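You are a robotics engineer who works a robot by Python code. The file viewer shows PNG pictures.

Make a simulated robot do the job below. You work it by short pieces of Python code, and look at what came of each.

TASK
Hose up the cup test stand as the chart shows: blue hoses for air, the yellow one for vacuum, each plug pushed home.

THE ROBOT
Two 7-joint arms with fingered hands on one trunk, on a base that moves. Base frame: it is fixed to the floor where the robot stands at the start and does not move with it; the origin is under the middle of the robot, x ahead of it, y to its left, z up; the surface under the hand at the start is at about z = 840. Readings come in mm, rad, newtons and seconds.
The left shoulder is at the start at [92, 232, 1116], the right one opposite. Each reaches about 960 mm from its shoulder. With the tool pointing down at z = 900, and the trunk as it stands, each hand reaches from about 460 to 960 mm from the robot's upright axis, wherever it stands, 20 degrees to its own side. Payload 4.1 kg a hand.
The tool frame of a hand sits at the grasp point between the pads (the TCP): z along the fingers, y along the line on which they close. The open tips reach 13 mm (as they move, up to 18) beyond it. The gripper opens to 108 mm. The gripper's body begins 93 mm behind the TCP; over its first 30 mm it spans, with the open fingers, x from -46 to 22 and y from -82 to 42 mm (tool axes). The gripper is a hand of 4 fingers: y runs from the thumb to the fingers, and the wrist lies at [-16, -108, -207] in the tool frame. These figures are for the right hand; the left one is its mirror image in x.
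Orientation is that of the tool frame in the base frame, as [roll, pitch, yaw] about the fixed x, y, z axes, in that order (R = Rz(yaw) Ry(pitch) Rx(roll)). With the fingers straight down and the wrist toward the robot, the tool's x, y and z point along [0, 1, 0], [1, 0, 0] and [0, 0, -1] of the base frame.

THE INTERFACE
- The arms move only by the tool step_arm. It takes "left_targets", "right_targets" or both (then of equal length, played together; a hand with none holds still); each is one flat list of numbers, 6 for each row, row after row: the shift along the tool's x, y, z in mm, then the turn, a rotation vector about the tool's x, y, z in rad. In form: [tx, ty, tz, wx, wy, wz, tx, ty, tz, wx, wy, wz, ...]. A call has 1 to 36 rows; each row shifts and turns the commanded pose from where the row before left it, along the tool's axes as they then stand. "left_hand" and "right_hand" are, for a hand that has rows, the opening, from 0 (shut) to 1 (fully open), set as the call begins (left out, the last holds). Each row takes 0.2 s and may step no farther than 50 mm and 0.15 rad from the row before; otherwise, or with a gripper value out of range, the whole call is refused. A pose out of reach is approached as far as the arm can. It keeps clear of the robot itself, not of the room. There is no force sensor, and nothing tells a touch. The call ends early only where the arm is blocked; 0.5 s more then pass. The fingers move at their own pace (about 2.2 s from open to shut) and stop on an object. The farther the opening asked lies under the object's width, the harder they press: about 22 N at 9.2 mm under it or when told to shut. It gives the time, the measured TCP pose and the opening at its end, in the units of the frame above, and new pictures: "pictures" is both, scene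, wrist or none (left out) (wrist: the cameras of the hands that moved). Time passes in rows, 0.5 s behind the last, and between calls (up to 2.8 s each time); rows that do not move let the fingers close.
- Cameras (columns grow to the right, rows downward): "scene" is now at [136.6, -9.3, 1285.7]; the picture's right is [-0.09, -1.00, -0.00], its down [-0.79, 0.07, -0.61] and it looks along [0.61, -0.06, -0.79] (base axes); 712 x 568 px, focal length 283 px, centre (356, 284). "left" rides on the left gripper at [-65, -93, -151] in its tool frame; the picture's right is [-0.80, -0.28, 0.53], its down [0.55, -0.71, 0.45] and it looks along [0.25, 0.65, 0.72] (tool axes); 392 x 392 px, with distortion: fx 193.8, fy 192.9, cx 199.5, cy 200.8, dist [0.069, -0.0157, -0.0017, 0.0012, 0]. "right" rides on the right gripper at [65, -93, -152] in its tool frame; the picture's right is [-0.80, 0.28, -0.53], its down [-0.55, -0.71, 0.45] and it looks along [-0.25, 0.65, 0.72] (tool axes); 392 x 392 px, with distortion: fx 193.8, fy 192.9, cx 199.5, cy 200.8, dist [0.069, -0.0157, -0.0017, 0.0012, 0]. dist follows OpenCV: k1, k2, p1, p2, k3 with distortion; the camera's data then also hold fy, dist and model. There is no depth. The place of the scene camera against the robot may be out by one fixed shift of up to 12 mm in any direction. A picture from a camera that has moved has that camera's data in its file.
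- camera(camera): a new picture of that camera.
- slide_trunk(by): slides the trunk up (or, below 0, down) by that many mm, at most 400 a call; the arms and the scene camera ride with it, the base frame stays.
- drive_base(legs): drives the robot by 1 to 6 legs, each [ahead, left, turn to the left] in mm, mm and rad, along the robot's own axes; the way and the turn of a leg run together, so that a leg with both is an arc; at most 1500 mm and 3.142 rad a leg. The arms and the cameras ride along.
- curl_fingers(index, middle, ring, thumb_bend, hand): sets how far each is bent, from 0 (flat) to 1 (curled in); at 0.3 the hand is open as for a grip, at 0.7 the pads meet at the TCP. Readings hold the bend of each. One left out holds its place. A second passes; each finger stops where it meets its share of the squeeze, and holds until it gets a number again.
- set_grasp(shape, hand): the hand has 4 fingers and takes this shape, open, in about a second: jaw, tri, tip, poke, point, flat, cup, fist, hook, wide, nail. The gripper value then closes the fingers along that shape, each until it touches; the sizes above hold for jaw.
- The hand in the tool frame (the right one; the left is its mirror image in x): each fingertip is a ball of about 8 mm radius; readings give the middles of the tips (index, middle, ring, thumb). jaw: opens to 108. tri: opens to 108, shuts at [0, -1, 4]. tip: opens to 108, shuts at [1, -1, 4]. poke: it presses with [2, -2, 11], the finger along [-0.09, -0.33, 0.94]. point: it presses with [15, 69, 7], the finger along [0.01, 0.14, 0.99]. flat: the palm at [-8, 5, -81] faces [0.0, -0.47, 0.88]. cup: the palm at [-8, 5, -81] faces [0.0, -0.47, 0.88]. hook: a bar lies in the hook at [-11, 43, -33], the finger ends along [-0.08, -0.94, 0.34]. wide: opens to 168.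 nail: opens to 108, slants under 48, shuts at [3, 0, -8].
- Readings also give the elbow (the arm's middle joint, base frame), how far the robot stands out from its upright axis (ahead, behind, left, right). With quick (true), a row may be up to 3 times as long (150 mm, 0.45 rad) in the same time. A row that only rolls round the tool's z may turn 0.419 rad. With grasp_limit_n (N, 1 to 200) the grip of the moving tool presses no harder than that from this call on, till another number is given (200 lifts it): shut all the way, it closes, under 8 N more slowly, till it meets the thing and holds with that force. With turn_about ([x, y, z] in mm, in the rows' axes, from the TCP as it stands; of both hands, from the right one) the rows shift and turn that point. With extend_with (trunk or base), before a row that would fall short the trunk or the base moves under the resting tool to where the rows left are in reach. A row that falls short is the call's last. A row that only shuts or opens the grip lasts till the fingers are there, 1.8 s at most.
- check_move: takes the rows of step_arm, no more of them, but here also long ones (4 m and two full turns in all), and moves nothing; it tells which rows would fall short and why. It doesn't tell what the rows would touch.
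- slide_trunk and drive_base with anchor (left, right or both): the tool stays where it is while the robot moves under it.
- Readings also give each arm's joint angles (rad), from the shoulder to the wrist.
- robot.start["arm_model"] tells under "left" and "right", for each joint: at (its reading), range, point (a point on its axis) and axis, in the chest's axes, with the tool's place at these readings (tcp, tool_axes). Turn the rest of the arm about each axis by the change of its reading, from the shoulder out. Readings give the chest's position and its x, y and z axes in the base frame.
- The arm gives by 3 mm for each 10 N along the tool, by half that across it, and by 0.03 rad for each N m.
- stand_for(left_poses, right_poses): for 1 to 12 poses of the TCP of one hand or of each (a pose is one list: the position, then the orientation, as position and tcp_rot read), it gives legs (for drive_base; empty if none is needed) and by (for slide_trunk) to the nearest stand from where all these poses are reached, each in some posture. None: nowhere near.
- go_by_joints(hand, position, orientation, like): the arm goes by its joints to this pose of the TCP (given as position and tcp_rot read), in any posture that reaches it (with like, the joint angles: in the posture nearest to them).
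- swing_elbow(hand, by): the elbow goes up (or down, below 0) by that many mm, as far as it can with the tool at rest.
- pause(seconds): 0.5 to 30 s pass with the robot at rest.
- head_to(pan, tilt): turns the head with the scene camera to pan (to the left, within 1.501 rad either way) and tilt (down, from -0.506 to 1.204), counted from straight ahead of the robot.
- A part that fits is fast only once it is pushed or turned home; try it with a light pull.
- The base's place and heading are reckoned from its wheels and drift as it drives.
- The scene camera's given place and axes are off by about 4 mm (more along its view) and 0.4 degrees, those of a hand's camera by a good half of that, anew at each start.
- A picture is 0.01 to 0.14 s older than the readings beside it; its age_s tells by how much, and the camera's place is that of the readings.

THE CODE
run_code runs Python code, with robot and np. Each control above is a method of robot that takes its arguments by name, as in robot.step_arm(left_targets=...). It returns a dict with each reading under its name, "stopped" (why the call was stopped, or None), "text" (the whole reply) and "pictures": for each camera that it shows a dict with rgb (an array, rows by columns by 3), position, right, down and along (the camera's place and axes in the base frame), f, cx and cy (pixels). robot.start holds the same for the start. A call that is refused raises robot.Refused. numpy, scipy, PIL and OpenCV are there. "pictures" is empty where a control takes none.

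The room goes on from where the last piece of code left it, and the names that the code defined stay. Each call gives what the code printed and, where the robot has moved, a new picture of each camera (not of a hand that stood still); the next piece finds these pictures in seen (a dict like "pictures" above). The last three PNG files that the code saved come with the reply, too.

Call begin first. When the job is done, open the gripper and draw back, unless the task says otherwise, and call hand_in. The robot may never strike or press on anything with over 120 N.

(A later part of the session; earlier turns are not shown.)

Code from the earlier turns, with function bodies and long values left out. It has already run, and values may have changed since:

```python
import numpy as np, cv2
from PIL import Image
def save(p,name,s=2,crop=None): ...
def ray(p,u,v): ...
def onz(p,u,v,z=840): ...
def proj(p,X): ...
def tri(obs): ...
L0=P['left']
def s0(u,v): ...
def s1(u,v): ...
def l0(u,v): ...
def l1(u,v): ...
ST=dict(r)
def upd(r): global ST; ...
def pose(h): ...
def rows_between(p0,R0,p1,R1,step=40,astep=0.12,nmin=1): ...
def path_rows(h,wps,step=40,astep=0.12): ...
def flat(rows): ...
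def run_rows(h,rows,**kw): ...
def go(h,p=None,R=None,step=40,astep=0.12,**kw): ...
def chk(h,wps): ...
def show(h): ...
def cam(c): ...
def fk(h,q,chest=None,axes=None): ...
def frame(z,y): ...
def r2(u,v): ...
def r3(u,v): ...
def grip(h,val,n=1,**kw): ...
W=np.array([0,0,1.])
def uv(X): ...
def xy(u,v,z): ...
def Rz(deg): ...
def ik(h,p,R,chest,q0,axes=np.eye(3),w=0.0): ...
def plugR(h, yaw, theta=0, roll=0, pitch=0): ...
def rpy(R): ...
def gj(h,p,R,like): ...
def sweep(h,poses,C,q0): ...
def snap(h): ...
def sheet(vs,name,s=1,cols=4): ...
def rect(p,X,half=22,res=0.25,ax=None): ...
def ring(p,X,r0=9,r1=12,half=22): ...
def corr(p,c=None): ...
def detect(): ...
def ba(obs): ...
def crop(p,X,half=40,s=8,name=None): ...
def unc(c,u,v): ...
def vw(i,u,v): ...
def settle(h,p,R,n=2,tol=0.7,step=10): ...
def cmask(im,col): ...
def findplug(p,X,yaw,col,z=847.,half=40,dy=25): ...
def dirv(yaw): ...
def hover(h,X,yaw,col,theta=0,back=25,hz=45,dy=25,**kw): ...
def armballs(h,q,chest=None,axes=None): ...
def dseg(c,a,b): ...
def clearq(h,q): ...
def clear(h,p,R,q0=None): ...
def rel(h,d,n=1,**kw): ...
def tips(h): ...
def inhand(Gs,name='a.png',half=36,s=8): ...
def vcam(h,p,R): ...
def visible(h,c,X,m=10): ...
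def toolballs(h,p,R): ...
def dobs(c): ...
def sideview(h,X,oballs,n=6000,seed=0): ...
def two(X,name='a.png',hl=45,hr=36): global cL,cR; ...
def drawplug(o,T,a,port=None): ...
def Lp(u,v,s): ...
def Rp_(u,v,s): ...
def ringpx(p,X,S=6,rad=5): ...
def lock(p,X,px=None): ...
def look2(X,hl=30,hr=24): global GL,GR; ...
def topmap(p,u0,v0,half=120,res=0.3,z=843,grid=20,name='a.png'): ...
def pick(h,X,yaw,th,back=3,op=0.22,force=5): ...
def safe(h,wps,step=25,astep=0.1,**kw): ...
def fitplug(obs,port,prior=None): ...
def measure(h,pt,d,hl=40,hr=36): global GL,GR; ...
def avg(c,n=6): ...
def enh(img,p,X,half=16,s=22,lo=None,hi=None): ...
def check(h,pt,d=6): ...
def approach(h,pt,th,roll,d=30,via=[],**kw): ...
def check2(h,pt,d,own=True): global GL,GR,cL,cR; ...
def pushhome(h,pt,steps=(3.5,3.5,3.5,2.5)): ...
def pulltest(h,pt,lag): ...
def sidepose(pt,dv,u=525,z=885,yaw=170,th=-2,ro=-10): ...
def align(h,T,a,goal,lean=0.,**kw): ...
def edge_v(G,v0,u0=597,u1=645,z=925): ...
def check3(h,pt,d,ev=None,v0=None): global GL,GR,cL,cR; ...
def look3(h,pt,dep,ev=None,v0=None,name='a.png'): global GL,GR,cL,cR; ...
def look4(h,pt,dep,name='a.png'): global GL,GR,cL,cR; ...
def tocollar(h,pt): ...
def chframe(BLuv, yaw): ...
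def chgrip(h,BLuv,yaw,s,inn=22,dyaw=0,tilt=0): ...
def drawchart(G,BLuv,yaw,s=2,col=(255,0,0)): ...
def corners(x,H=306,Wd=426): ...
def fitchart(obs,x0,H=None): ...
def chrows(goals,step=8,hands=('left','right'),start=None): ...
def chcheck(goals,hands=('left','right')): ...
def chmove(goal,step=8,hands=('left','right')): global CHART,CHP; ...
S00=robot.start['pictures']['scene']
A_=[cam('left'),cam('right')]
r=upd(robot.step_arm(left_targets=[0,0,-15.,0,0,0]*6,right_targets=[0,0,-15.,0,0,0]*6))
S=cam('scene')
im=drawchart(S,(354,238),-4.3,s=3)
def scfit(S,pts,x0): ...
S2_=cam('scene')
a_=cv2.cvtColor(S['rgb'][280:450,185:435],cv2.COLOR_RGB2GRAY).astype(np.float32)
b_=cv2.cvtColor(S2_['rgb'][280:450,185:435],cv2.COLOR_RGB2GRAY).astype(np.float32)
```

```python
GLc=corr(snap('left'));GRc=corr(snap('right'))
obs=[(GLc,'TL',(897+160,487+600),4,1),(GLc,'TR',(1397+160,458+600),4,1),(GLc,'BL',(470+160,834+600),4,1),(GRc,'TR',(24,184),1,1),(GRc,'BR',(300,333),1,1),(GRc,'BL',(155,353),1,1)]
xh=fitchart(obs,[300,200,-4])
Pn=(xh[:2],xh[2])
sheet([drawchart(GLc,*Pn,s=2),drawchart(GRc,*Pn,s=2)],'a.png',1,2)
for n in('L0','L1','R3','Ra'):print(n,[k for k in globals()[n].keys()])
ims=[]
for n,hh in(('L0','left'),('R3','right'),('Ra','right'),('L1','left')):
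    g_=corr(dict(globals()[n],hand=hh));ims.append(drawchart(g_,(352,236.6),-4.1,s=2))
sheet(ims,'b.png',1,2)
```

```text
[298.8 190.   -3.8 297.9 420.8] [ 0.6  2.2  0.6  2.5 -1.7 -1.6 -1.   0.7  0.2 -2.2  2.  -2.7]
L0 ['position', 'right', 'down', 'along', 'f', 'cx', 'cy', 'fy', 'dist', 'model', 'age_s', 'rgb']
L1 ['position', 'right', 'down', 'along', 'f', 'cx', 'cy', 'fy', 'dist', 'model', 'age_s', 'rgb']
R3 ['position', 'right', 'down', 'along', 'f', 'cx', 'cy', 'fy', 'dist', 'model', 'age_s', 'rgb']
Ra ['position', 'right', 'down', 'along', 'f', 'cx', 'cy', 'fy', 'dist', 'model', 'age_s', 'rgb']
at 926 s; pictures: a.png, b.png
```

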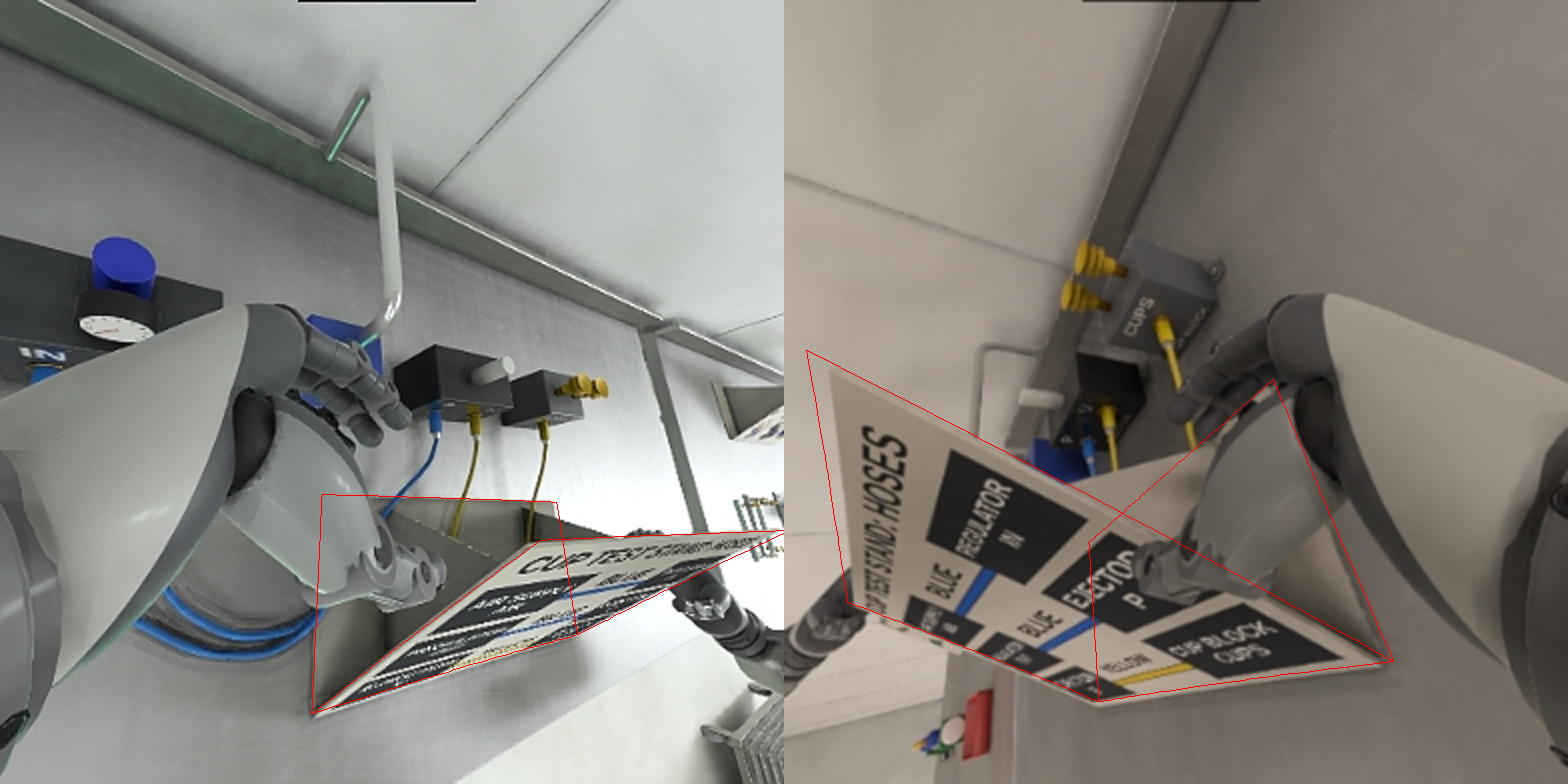

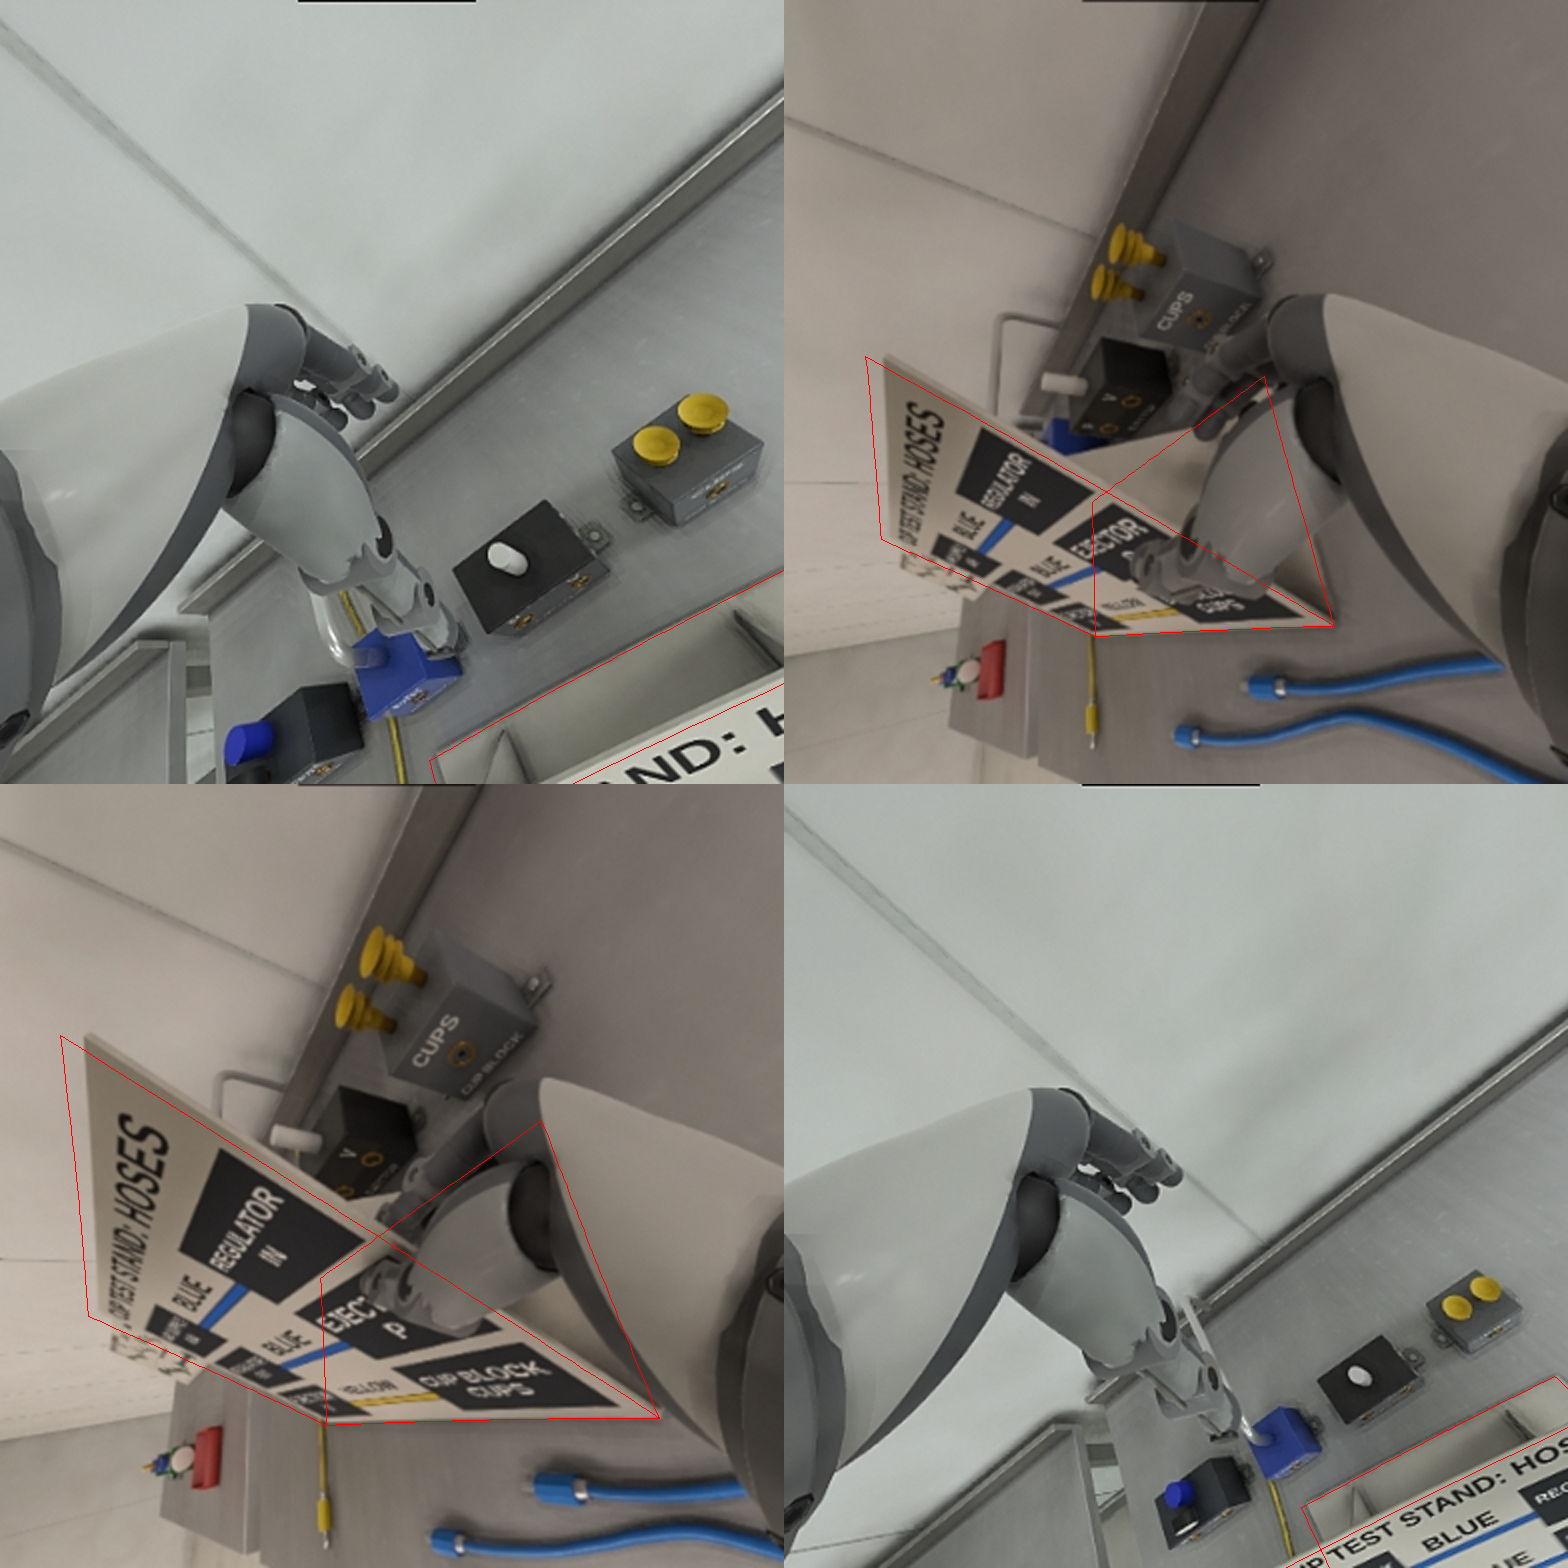

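```python
def loc(X,P):
    B,l,up,n=chframe(P[0],P[1]);f=np.cross(l,W);d=X-B;return np.array([d@f,-d@l,X[2]-840]).round()
for nm,px in(('RL',(322,494)),('ribL',(375,500)),('ribR',(525,508)),('RR',(556,503))):
    print(nm,loc(onz(GLc,px[0]/2-.25,px[1]/2-.25,845),Pn))
g_=corr(dict(L0,hand='left'))
for nm,px in(('RL',(431,762)),('ribL',(503,731)),('ribR',(735,611))):
    print(nm,loc(onz(g_,px[0]/2-.25,px[1]/2-.25,845),((352,236.6),-4.1)))
CHP=np.array([298.8,190,-3.8]);CHART={k:uv(v) for k,v in corners(CHP).items()}
pl,Rl=chgrip('left',CHP[:2],CHP[2],245,inn=28,tilt=25);pr,Rr=chgrip('right',CHP[:2],CHP[2],150,inn=30,dyaw=-4)
print(uv(pl),uv(pr),uv(pose('left')[0]),uv(pose('right')[0]))
print(chk('left',[(pl-70*Rl[:,2],Rl),(pl,Rl)])[:300]);print(chk('right',[(pr-55*Rr[:,2],Rr),(pr,Rr)])[:300])
```

```text
RL [192.  -0.   5.]
ribL [187.  67.   5.]
ribR [180. 340.   5.]
RR [190. 422.   5.]
RL [190.   3.   5.]
ribL [183.  94.   5.]
ribR [182. 346.   5.]
[ 417.984  154.022 1055.909] [ 347.337 -210.096  972.974] [ 480.914  249.861 1087.8  ] [ 363.775 -257.902  970.2  ]
every row is in reach
left fingertips at the last pose, as now bent (base frame): [[429.0, 209.0, 1043.0], [420.0, 216.0, 1028.0], [412.0, 227.0, 1015.0], [353.0, 209.0, 1072.0]]
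every row is in reach
right fingertips at the last pose, as now bent (base frame): [[414.0, -152.0, 960.0], [405.0, -152.0, 944.0], [397.0, -156.0, 929.0], [338.0, -153.0, 988.0]]
at 926 s; pictures: scene
```

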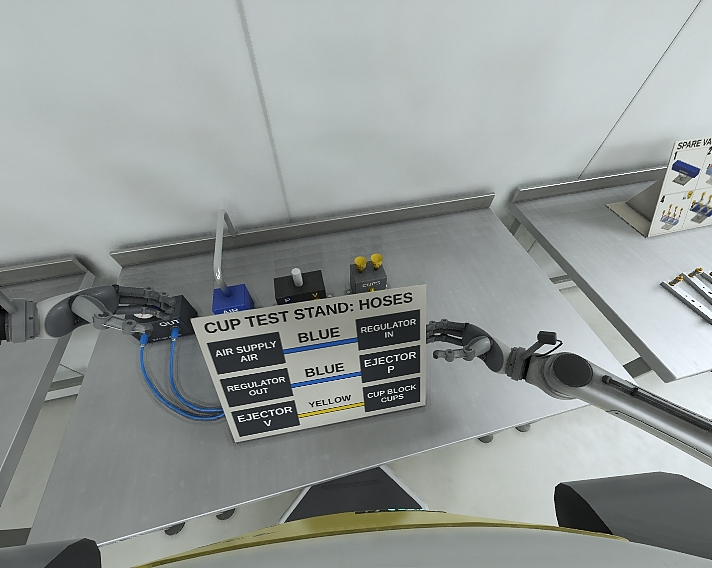

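```python
def chgrab():
    pl,Rl=chgrip('left',CHP[:2],CHP[2],245,inn=28,tilt=25);pr,Rr=chgrip('right',CHP[:2],CHP[2],150,inn=30,dyaw=-4)
    a=safe('left',[(pl-70*Rl[:,2],Rl),(pl,Rl)],step=12);b=safe('right',[(pr-55*Rr[:,2],Rr),(pr,Rr)],step=12)
    if a and b:upd(robot.step_arm(left_targets=[0.]*6*8,right_targets=[0.]*6*8,left_hand=0.0,right_hand=0.0,grasp_limit_n=15))
    print(tips('left'));print(tips('right'));return a and b
def both(val,n=3):return upd(robot.step_arm(left_targets=[0.]*6*n,right_targets=[0.]*6*n,left_hand=val,right_hand=val))
# chart tracker in the scene camera: match the printed face against a reference picture
REFS=cam('scene');REFX=np.array([295.4,200.6,-3.5])
def facemap(S_,x,res=1.5):
    B,l,up,n=chframe(x[:2],x[2]);A_,B_=np.meshgrid(np.arange(55,375,res),np.arange(296,8,-res))
    q=proj(S_,(B+(-A_.ravel()[:,None])*l+B_.ravel()[:,None]*up)).astype(np.float32).reshape(*A_.shape,2)
    g=cv2.GaussianBlur(cv2.cvtColor(S_['rgb'],cv2.COLOR_RGB2GRAY).astype(np.float32),(0,0),1.2)
    im=cv2.remap(g,q[...,0],q[...,1],cv2.INTER_CUBIC);return (im-im.mean())/im.std()
REFF=facemap(REFS,REFX)
from scipy.optimize import minimize
def track(S_,x0):
    f=lambda x:np.mean((facemap(S_,x)-REFF)**2)
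    c=min(([x0[0]+a,x0[1]+b,x0[2]] for a in range(-40,41,8) for b in range(-40,41,8)),key=f)
    r=minimize(f,c,method='Nelder-Mead',options=dict(initial_simplex=np.array([c,np.add(c,[3,0,0]),np.add(c,[0,3,0]),np.add(c,[0,0,1])]),xatol=0.1,fatol=1e-4));return r.x.round(1),round(r.fun,3)
print('start',track(S00,[354,238,-4.3]))
if chgrab():
    print('gripped',track(cam('scene'),REFX))
    print(chmove((327,212,-4.1),step=4));xs=track(cam('scene'),[325,222,-4]);print('moved',xs)
    both(0.12,3);upd(robot.pause(seconds=1.5));print('loose',track(cam('scene'),xs[0]));print(tips('left'),tips('right'))
```

```text
start (array([354.8, 238.7,  -4.3]), np.float64(0.334))
left [ 437.133  215.353 1082.5  ] [ 1.89  1.7  -2.55  2.19 -2.82 -0.28 -0.44] gap 64.5 [(86, 'palm', 'chart'), (110, 'palm', 'chart')]
left [ 415.795  154.438 1054.3  ] [ 1.35  1.63 -2.01  2.26 -2.53 -0.09 -0.76] gap 64.5 [(24, 'palm', 'chart'), (50, 'palm', 'chart')]
right [ 340.722 -264.669  972.8  ] [-0.34  1.07 -0.33  2.23  1.99 -0.38  0.69] gap 64.0 [(77, 'palm', 'table'), (79, 'palm', 'chart')]
right [ 347.441 -207.535  971.4  ] [ 0.09  1.28 -1.    2.33  1.84  0.14  0.87] gap 64.0 [(24, 'palm', 'chart'), (52, 'palm', 'chart')]
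[ 417.194  154.33  1055.1  ] gap 0.0 idx [-7.9, 3.1, 4.1] mid [11.3, 3.2, 3.1] th [-1.1, -10.7, 3.0]
[ 347.545 -208.865  971.8  ] gap 0.0 idx [9.2, 3.3, 4.8] mid [-9.9, 3.9, 2.0] th [1.0, -12.0, 3.2]
gripped (array([292.7, 198.5,  -3.4]), np.float64(0.006))
left [ 445.  176. 1055.] [ 1.5   1.6  -2.17  2.17 -2.61 -0.19 -0.65] [(127, 'palm', 'gauge'), (139, 'palm', 'pipe1')]
right [ 373. -187.  972.] [ 0.31  1.25 -1.18  2.31  2.08  0.23  0.7 ] [(77, 'palm', 'table'), (97, 'palm', 'table')]
True
moved (array([321.5, 220.3,  -3.8]), np.float64(0.008))
loose (array([314.3, 214.7,  -3.5]), np.float64(0.008))
[ 445.08   175.844 1055.5  ] gap 15.9 idx [-8.8, 14.2, 4.5] mid [10.6, 14.1, 3.7] th [0.6, -18.8, 2.8] [ 373.028 -187.193  972.   ] gap 15.3 idx [8.3, 14.5, 3.9] mid [-8.4, 14.1, 3.9] th [-1.4, -17.8, 3.3]
at 944 s; pictures: scene, right, left
```

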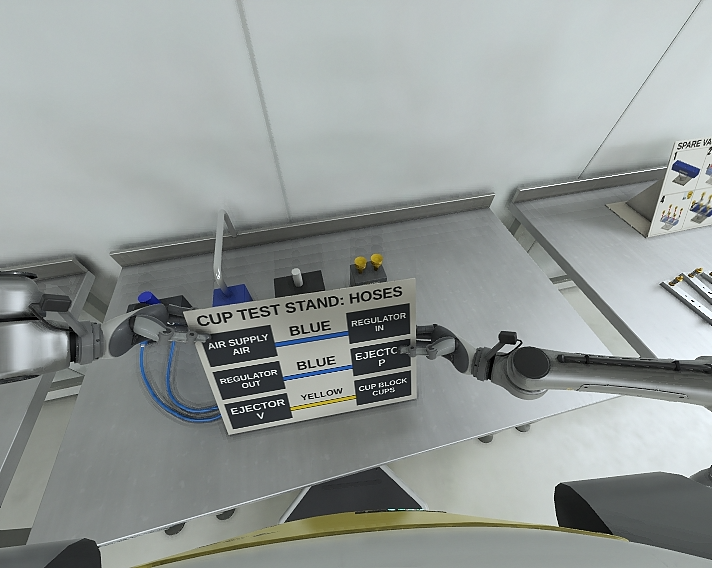

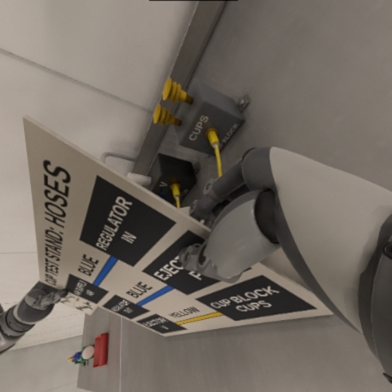

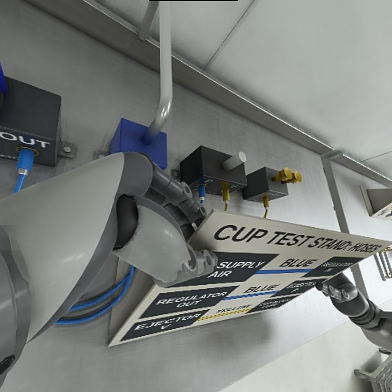

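```python
def onrib(G,px,P,off):
    B,l,up,n=chframe(P[0],P[1]);o,d=ray(G,*px);t=((B-off*l-o)@l)/(d@l);return loc(o+t*d,P)
for px in((612,412),(700,455),(830,520)):print('L',onrib(GLc,((px[0]+160.5)/4-.5,(px[1]+600.5)/4-.5),Pn,84))
for px in((890,417),(980,446),(1075,474)):print('Lr',onrib(GLc,((px[0]+160.5)/4-.5,(px[1]+600.5)/4-.5),Pn,338))
for px in((1205,450),(1150,466),(1097,482)):print('R',onrib(GRc,((px[0]-784+.5)/2-.5,(px[1]+.5)/2-.5),Pn,338))
import importlib.util
print([m for m in('numba','jax','torch') if importlib.util.find_spec(m)])
```

```text
L [181.  84.   2.]
L [155.  84.  82.]
L [129.  84. 163.]
Lr [180. 338.   6.]
Lr [158. 338.  76.]
Lr [141. 338. 136.]
R [172. 338.  18.]
R [153. 338.  79.]
R [138. 338. 125.]
[]
at 944 s; pictures: none, as the robot has not moved
```

```python
NS=34;LH=522.;DS=LH/NS;RH=3.5;GW=1/3.0e6   # EI=1, weight per mm
def chart_local(x):
    a=np.radians(x[2]);return np.array([x[0],x[1],840.]),np.array([[np.cos(a),np.sin(a),0],[np.sin(a),-np.cos(a),0],[0,0,1.]])
def ribsd(q,off):
    # signed distance to the rib (half plane in front of its rear edge), q local (f,s,z)
    e=np.array([0.952,0,0.305]);de=(q-[182,0,2])@e;ds=q[:,1]-off
    d=np.where(de>0,np.hypot(de,ds),np.abs(ds))+1e-9
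    n=np.where((de>0)[:,None],(de[:,None]*e+ds[:,None]*[0,1,0])/d[:,None],np.sign(ds)[:,None]*np.array([0,1.,0]));return d-2,n
SUB=np.linspace(0,1,4)[:-1]
def energy(X,ends,xc,other=None,ret=False):
    G_=np.zeros_like(X);d=np.diff(X,axis=0);l=np.linalg.norm(d,axis=1);t=d/l[:,None]
    ks=0.02;E=0.5*ks*((l-DS)**2).sum();g=ks*(l-DS)[:,None]*t;G_[1:]+=g;G_[:-1]-=g
    tt=np.vstack([[-1,0,0],t,[1,0,0]]);wv=np.ones(NS+1)/DS;wv[[0,-1]]*=2
    c=(tt[:-1]*tt[1:]).sum(1);E+=(wv*(1-c)).sum()
    gt=-(wv[:-1,None]*tt[:-2]+wv[1:,None]*tt[2:]);g=(gt-(gt*t).sum(1)[:,None]*t)/l[:,None];G_[1:]+=g;G_[:-1]-=g
    E+=GW*DS*X[:,2].sum();G_[:,2]+=GW*DS
    kc=2e-4;pen=np.maximum(0,845.5-X[:,2]);E+=.5*kc*(pen**2).sum();G_[:,2]-=kc*pen
    Fc=np.zeros(3);Tq=0
    if xc is not None:
        o,M=chart_local(xc);Y=(X[:-1,None]*(1-SUB)[None,:,None]+X[1:,None]*SUB[None,:,None]).reshape(-1,3);q=(Y-o)@M.T;gq=np.zeros_like(q)
        for off in(84,338):
            sd,n=ribsd(q,off);pen=np.maximum(0,RH+1-sd)*(q[:,2]<205);E+=.5*kc*(pen**2).sum();gq-=kc*pen[:,None]*n
        n=np.array([0.873,0,-0.488]);sd=q@n-4;ins=np.clip((np.minimum(q[:,1],421-q[:,1])+4)/8,0,1);pen=np.maximum(0,RH-sd)*(ins>0.5)*(sd>-25);E+=.5*kc*(pen**2).sum();gq-=kc*pen[:,None]*n
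        gy=gq@M;Fc=gy.sum(0);ce=o+M.T@[90,210,0];Tq=np.cross(Y-ce,gy).sum(0)[2]
        gy=gy.reshape(NS,len(SUB),3);G_[:-1]+=(gy*(1-SUB)[None,:,None]).sum(1);G_[1:]+=(gy*SUB[None,:,None]).sum(1)
    return (Fc,Tq) if ret else (E,G_)
def relax(X,xc,it=600,push=None):
    def f(x):
        Y=X.copy();Y[1:-1]=x.reshape(-1,3);E,G_=energy(Y,None,xc)
        if push is not None:E-=push@Y[NS//2];G_[NS//2]-=push
        return E*1e3,G_[1:-1].ravel()*1e3
    for k in range(3):
        x0=X[1:-1].ravel();r=minimize(f,x0,jac=True,method='L-BFGS-B',bounds=[(a-3.5,a+3.5) for a in x0] if xc is not None else None,options=dict(maxiter=it,maxcor=30,ftol=1e-13,gtol=1e-7));X=X.copy();X[1:-1]=r.x.reshape(-1,3)
    return X
def initloop(v1,v2):
    t=np.linspace(0,np.pi,400);P_=np.stack([549.5-190*np.sin(t)**0.8,v1+(v2-v1)*(1-np.cos(t))/2,884.8-30*np.abs(np.sin(t))**2],1);P_[-1]=[549.5,v2,884.8]
    s=np.r_[0,np.cumsum(np.linalg.norm(np.diff(P_,axis=0),axis=1))];return np.stack([np.interp(np.linspace(0,s[-1],NS+1),s,P_[:,k]) for k in range(3)],1)
import time;t0=time.time()
FREE={k:relax(initloop(*vv),None,1500) for k,vv in dict(Y=(-30.8,-185),B=(329.7,41.5),A=(401.7,185.8)).items()}
for k,X_ in FREE.items():print(k,X_[[4,8,12,17]].round(),X_[:,0].min().round())
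print(time.time()-t0)
```

```text
Y [[ 489.  -26.  878.]
 [ 429.  -24.  865.]
 [ 373.  -43.  852.]
 [ 338. -108.  845.]] 338.0
B [[489. 323. 877.]
 [434. 300. 863.]
 [392. 258. 851.]
 [371. 186. 845.]] 371.0
A [[489. 402. 878.]
 [430. 393. 864.]
 [378. 362. 851.]
 [349. 294. 845.]] 349.0
1.381340742111206
at 944 s; pictures: none, as the robot has not moved
```

```python
def settle_rod(X,xc,push=None,n=12):
    for i in range(n):
        X2=relax(X,xc,150,push);dd=np.abs(X2-X).max();X=X2
        if dd<0.3:break
    return X
def walk(X,xa,xb,push=None):
    xa=np.array(xa,float);xb=np.array(xb,float);n=int(max(1,np.ceil((np.hypot(*(xb-xa)[:2])+abs(xb[2]-xa[2])*6)/3)))
    for i in range(n):X=relax(X,xa+(xb-xa)*(i+1)/n,40,push)
    return settle_rod(X,xb,push)
EQ=(299,190,-3.8)
def arrange(k,push):
    X=FREE[k]
    for s in(0.3,0.6,1):X=relax(X,None,800,np.array(push)*s)
    x0=(200,190,-3.8);X=walk(X,x0,EQ,np.array(push,float))
    for s in(0.6,0.3,0.1):X=settle_rod(X,EQ,np.array(push)*s)
    return settle_rod(X,EQ,None,25)
t0=time.time();ARR={}
for nm,k,push in(('Yleft','Y',(0,6e-4,0)),('Yright','Y',(0,-8e-4,0)),('Yup','Y',(0,0,6e-4)),('Bleft','B',(0,12e-4,0)),('Bup','B',(0,0,6e-4))):
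    ARR[nm]=arrange(k,push);Fc,Tq=energy(ARR[nm],None,EQ,ret=True);print(nm,'mid',ARR[nm][NS//2].round(),'F',(Fc*1e5).round(1),'T',round(Tq*1e3,1),round(time.time()-t0))
```

```text
Yleft mid [339. -63. 845.] F [-10.1 -23.8  -2.7] T -31.0 37
Yright mid [ 408. -232.  849.] F [-24.2  20.3  -8.2] T -16.0 71
Yup mid [338. -63. 845.] F [-10.1 -24.   -2.7] T -31.1 98
Bleft mid [371. 216. 846.] F [-26.7 -20.3  -8.1] T 13.9 112
Bup mid [371. 216. 846.] F [-26.6 -20.3  -8.1] T 13.8 139
at 944 s; pictures: none, as the robot has not moved
```

```python
def walk2(X,xa,xb):
    xa=np.array(xa,float);xb=np.array(xb,float);n=int(max(1,np.ceil((np.hypot(*(xb-xa)[:2])+abs(xb[2]-xa[2])*6)/3.5)))
    for i in range(n):X=relax(X,xa+(xb-xa)*(i+1)/n,25)
    return settle_rod(X,xb,None,5)
def pose_c(du,dv,yaw):
    # chart pose whose plate centre is offset by du,dv from home
    o,M=chart_local((353,234,-4.1));c=o+M.T@[90,210,0]+[du,dv,0];_,M2=chart_local((0,0,yaw));b=c-M2.T@[90,210,0];return (b[0],b[1],yaw)
t0=time.time()
for nm in('Bleft','Yleft','Yright'):
    X=ARR[nm];cur=EQ;print(nm)
    for du,dv,yaw in[(-30,-30,-4),(-42,0,-4),(-42,0,6),(-30,-30,6),(-30,-30,16),(-42,0,16),(-30,30,16)]:
        xc=pose_c(du,dv,yaw);X=walk2(X,cur,xc);cur=xc;Fc,Tq=energy(X,None,xc,ret=True);print('  ',du,dv,yaw,(Fc*1e5).round(),round(Tq*1e3),X[NS//2].round(),round(time.time()-t0))
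```

```text
Bleft
   -30 -30 -4 [-43. -29. -13.] 26 [380. 226. 848.] 4
   -42 0 -4 [-36. -21. -11.] 25 [393. 233. 848.] 7
   -42 0 6 [-28. -19. -10.] 24 [393. 234. 848.] 12
   -30 -30 6 [-29. -23. -10.] 22 [381. 226. 848.] 16
   -30 -30 16 [-21. -19.  -8.] 21 [380. 225. 848.] 20
   -42 0 16 [-22. -19.  -8.] 23 [391. 232. 848.] 23
   -30 30 16 [-29. -17. -11.] 35 [414. 242. 850.] 27
Yleft
   -30 -30 -4 [-25. -40.  -7.] -62 [343. -48. 845.] 31
   -42 0 -4 [-32. -33. -10.] -66 [356. -26. 847.] 34
   -42 0 6 [-36. -32. -13.] -70 [368. -19. 888.] 40
   -30 -30 6 [-38. -37. -13.] -76 [354. -40. 895.] 43
   -30 -30 16 [  31. -108.    0.] -52 [351. -32. 859.] 48
   -42 0 16 [ 16. -57.   0.] -5 [358. -22. 846.] 53
   -30 30 16 [ 10. -36.   0.] 18 [357. -30. 846.] 56
Yright
   -30 -30 -4 [-28.   8.  -9.] -31 [ 420. -236.  849.] 60
   -42 0 -4 [-30.  27. -10.] -20 [ 372. -205.  848.] 63
   -42 0 6 [-47.  36. -14.] -22 [ 363. -194.  845.] 68
   -30 -30 6 [-7. 65.  0.] 30 [ 381. -216.  846.] 71
   -30 -30 16 [-14.  47.   0.] 7 [ 383. -217.  845.] 74
   -42 0 16 [-21.  48.   4.] 12 [ 367. -202.  845.] 76
   -30 30 16 [-84.  63.  -0.] -34 [ 365. -201.  846.] 77
at 944 s; pictures: none, as the robot has not moved
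```

```python
S=cam('scene')
print(S.keys())
from PIL import Image
Image.fromarray(S['rgb']).resize((1424,1136),Image.LANCZOS).save('/tmp/a.png')
Image.fromarray(S00['rgb']).resize((1424,1136),Image.LANCZOS).save('/tmp/b.png')
import inspect
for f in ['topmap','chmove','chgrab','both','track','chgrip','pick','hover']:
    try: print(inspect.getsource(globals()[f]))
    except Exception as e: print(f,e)
print(show())
```

```text
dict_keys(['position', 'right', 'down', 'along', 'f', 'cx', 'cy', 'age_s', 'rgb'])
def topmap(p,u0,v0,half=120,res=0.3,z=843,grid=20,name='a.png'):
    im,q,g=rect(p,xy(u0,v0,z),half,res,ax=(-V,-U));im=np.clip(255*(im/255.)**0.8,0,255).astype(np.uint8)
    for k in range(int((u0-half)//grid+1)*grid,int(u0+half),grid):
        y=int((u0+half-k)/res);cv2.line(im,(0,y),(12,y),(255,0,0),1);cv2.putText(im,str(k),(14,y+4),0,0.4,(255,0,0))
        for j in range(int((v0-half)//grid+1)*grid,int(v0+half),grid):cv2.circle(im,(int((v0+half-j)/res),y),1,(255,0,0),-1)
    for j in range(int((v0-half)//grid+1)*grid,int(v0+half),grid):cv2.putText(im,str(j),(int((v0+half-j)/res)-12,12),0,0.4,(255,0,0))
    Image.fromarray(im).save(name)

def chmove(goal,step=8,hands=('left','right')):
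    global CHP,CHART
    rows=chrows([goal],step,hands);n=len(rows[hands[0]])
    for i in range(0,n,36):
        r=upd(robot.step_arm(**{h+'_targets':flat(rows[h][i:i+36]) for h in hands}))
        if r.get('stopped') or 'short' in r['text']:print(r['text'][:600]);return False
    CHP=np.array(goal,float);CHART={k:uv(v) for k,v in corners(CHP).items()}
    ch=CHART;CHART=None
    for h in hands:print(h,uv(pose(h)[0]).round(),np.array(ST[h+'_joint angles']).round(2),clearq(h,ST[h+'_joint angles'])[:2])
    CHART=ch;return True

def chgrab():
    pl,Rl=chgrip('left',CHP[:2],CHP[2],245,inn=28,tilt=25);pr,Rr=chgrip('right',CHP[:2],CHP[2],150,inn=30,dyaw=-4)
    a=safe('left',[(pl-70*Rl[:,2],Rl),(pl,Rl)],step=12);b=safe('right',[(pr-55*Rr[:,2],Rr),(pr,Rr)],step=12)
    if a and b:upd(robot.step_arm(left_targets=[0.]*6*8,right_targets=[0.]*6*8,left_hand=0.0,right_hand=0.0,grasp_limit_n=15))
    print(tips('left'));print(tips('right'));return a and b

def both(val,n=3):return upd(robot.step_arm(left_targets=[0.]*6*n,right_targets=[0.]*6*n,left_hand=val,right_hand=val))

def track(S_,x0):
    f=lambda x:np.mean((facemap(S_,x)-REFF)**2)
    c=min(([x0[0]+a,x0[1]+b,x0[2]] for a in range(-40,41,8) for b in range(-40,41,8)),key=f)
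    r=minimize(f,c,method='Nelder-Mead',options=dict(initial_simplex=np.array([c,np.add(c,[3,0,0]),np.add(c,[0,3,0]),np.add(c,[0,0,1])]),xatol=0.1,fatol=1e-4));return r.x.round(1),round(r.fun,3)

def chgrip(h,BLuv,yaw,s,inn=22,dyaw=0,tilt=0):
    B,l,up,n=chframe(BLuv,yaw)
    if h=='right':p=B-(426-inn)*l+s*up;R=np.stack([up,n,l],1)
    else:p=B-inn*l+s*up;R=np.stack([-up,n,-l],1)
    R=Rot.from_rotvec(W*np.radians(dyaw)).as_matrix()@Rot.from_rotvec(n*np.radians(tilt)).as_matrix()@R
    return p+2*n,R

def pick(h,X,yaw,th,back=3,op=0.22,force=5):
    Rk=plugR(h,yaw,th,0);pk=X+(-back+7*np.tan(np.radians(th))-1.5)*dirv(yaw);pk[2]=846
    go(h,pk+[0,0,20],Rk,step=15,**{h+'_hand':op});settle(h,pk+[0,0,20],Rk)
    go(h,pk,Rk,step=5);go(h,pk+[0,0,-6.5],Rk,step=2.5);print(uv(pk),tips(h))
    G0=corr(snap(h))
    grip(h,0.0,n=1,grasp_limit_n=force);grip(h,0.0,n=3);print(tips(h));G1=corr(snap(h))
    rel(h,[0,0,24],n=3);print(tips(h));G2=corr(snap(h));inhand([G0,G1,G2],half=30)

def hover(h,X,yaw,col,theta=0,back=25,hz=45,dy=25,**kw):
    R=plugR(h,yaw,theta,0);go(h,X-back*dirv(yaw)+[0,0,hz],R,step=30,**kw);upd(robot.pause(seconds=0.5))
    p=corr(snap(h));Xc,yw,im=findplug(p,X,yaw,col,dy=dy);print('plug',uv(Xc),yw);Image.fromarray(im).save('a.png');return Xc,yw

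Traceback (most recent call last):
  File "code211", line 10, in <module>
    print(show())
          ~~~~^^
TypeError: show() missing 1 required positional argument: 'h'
at 944 s; pictures: a.png, b.png
```

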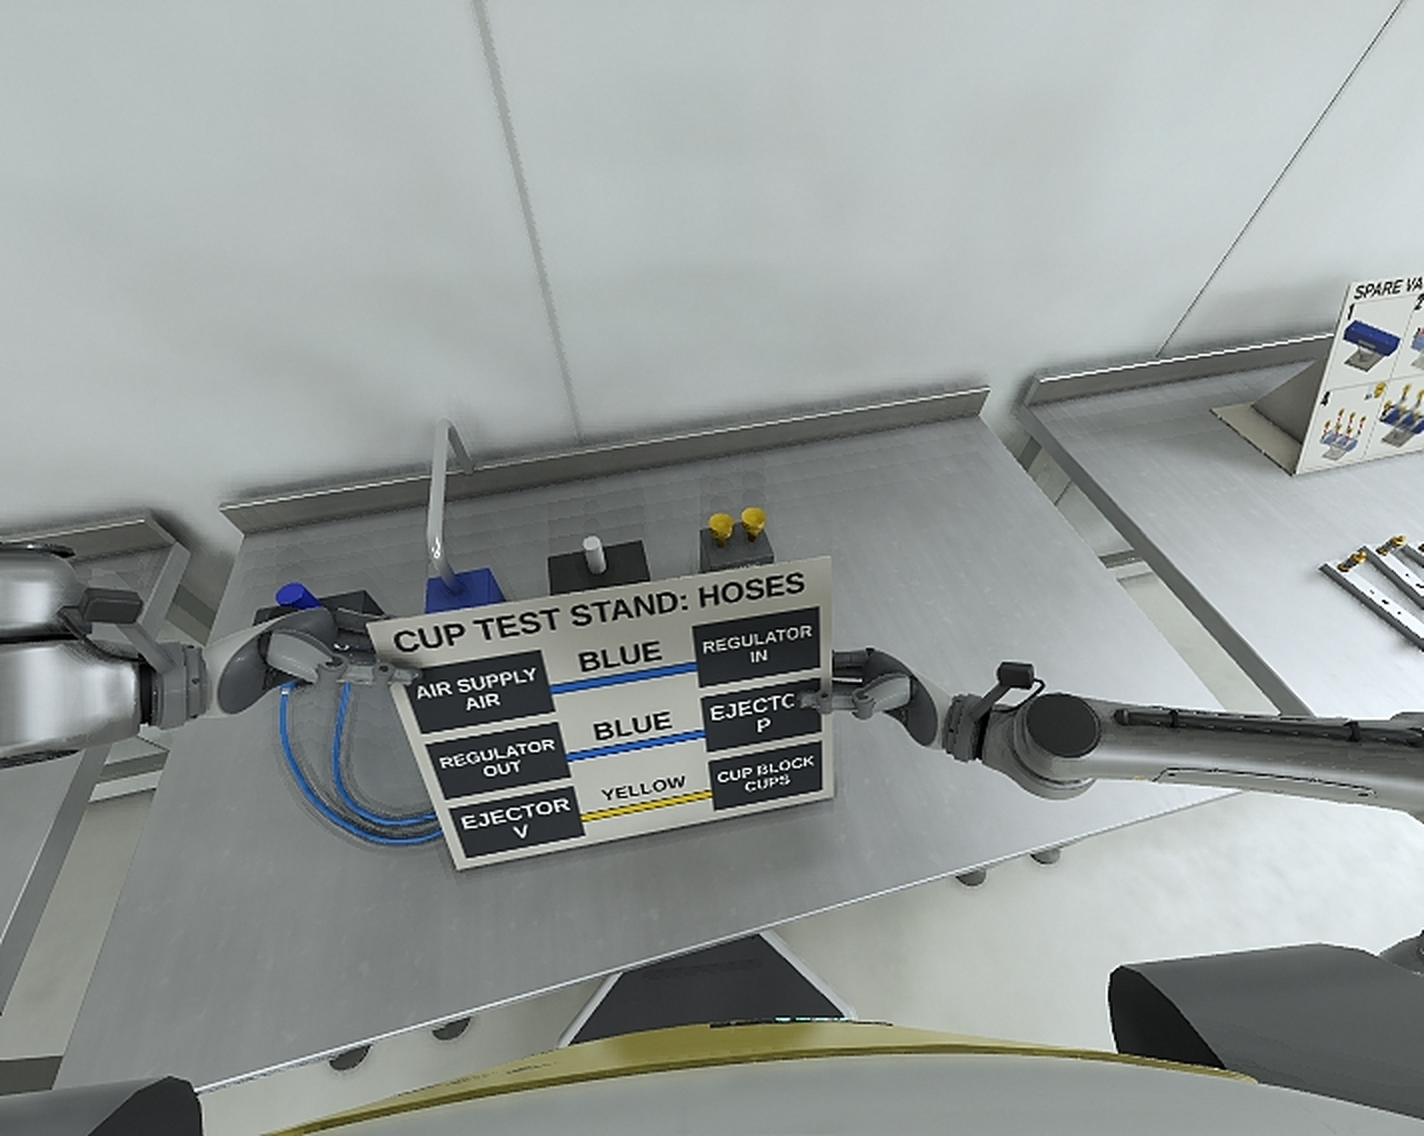

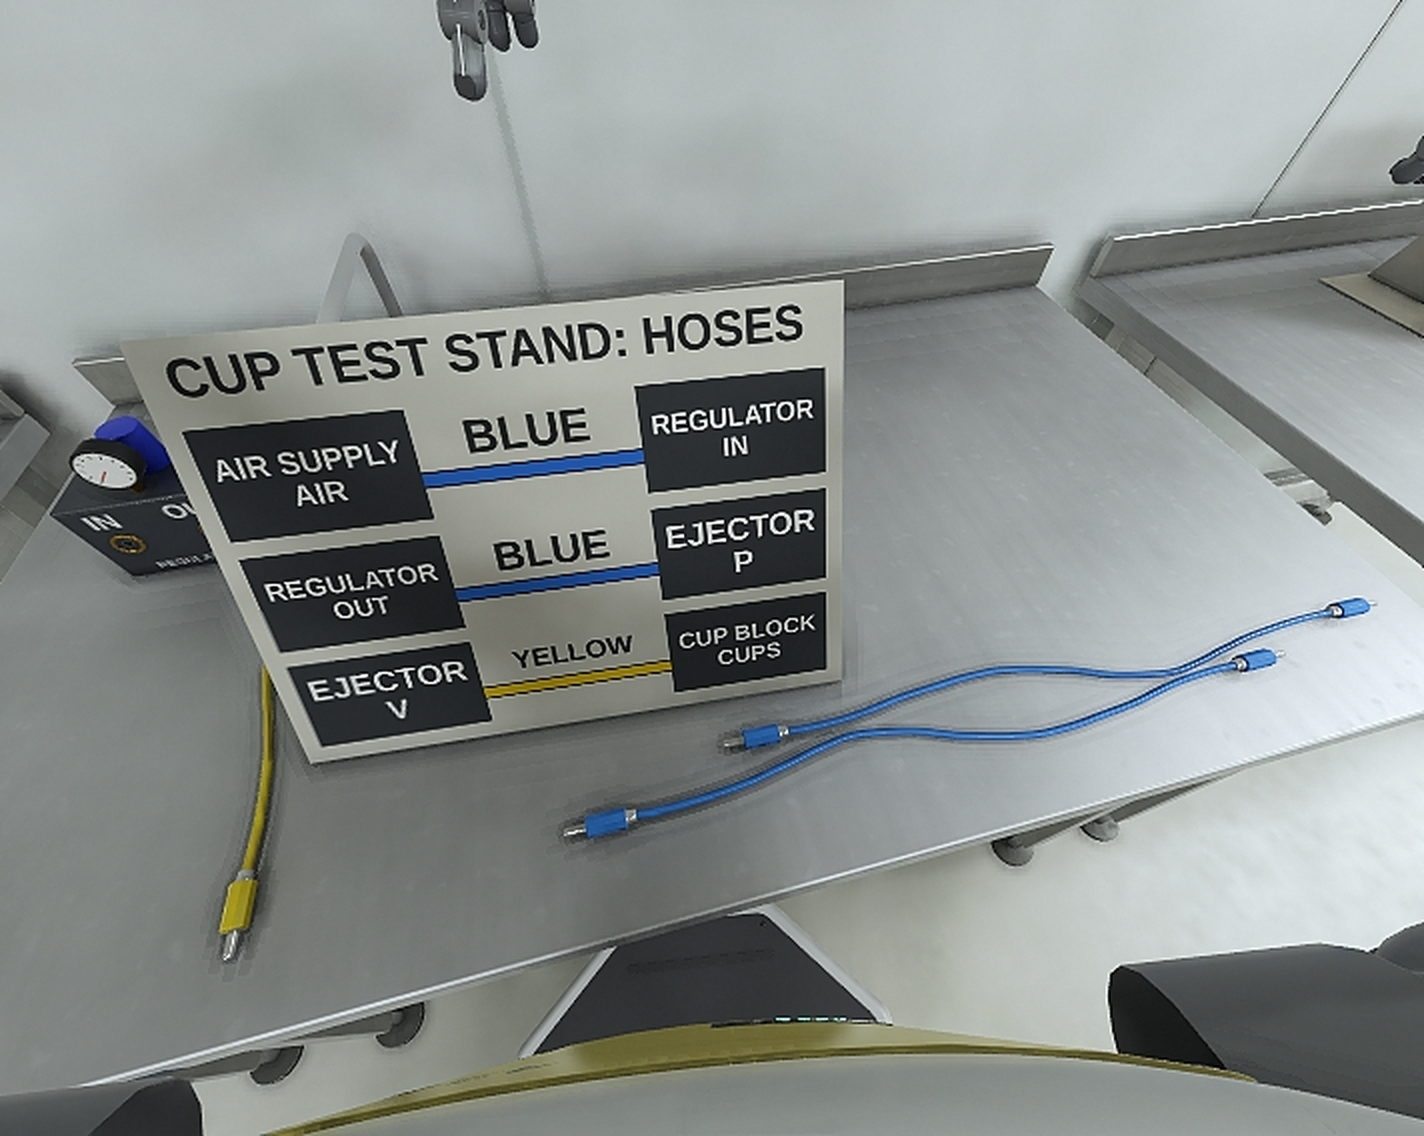

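```python
print({k:(v.shape if hasattr(v,'shape') else type(v)) for k,v in FREE.items()})
import os;print(os.cpu_count())
try:
    import numba;print('numba')
except Exception as e:print(e)
import shutil;print(shutil.which('gcc'),shutil.which('cc'))
```

```text
{'Y': (35, 3), 'B': (35, 3), 'A': (35, 3)}
2
No module named 'numba'
None None
at 944 s; pictures: none, as the robot has not moved
```

```python
print(NS,DS,GW,RH,SUB,EQ)
for k in FREE:print(k,FREE[k][::2].round().tolist())
Gl=corr(snap('left'));Gr=corr(snap('right'))
Image.fromarray(np.hstack([Gl['rgb'],Gr['rgb']])).resize((1568,784),Image.LANCZOS).save('a.png')
```

```text
34 15.352941176470589 3.3333333333333335e-07 3.5 [0.    0.333 0.667] (299, 190, -3.8)
Y [[550.0, -31.0, 885.0], [519.0, -29.0, 883.0], [489.0, -26.0, 878.0], [459.0, -23.0, 872.0], [429.0, -24.0, 865.0], [400.0, -30.0, 858.0], [373.0, -43.0, 852.0], [352.0, -65.0, 848.0], [340.0, -93.0, 845.0], [340.0, -123.0, 845.0], [352.0, -151.0, 848.0], [373.0, -173.0, 852.0], [400.0, -186.0, 858.0], [429.0, -192.0, 865.0], [459.0, -193.0, 872.0], [489.0, -190.0, 878.0], [519.0, -187.0, 883.0], [550.0, -185.0, 885.0]]
B [[550.0, 330.0, 885.0], [519.0, 328.0, 883.0], [489.0, 323.0, 877.0], [461.0, 314.0, 870.0], [434.0, 300.0, 863.0], [411.0, 281.0, 856.0], [392.0, 258.0, 851.0], [378.0, 231.0, 847.0], [371.0, 201.0, 845.0], [371.0, 170.0, 845.0], [378.0, 140.0, 847.0], [392.0, 113.0, 851.0], [411.0, 90.0, 856.0], [434.0, 71.0, 863.0], [461.0, 57.0, 870.0], [489.0, 48.0, 877.0], [519.0, 43.0, 883.0], [550.0, 42.0, 885.0]]
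A [[550.0, 402.0, 885.0], [519.0, 402.0, 883.0], [489.0, 402.0, 878.0], [459.0, 399.0, 871.0], [430.0, 393.0, 864.0], [402.0, 381.0, 857.0], [378.0, 362.0, 851.0], [360.0, 338.0, 847.0], [351.0, 309.0, 845.0], [351.0, 278.0, 845.0], [360.0, 250.0, 847.0], [378.0, 225.0, 851.0], [402.0, 207.0, 857.0], [430.0, 195.0, 864.0], [459.0, 188.0, 871.0], [489.0, 186.0, 878.0], [519.0, 185.0, 883.0], [550.0, 186.0, 885.0]]
at 944 s; pictures: a.png
```

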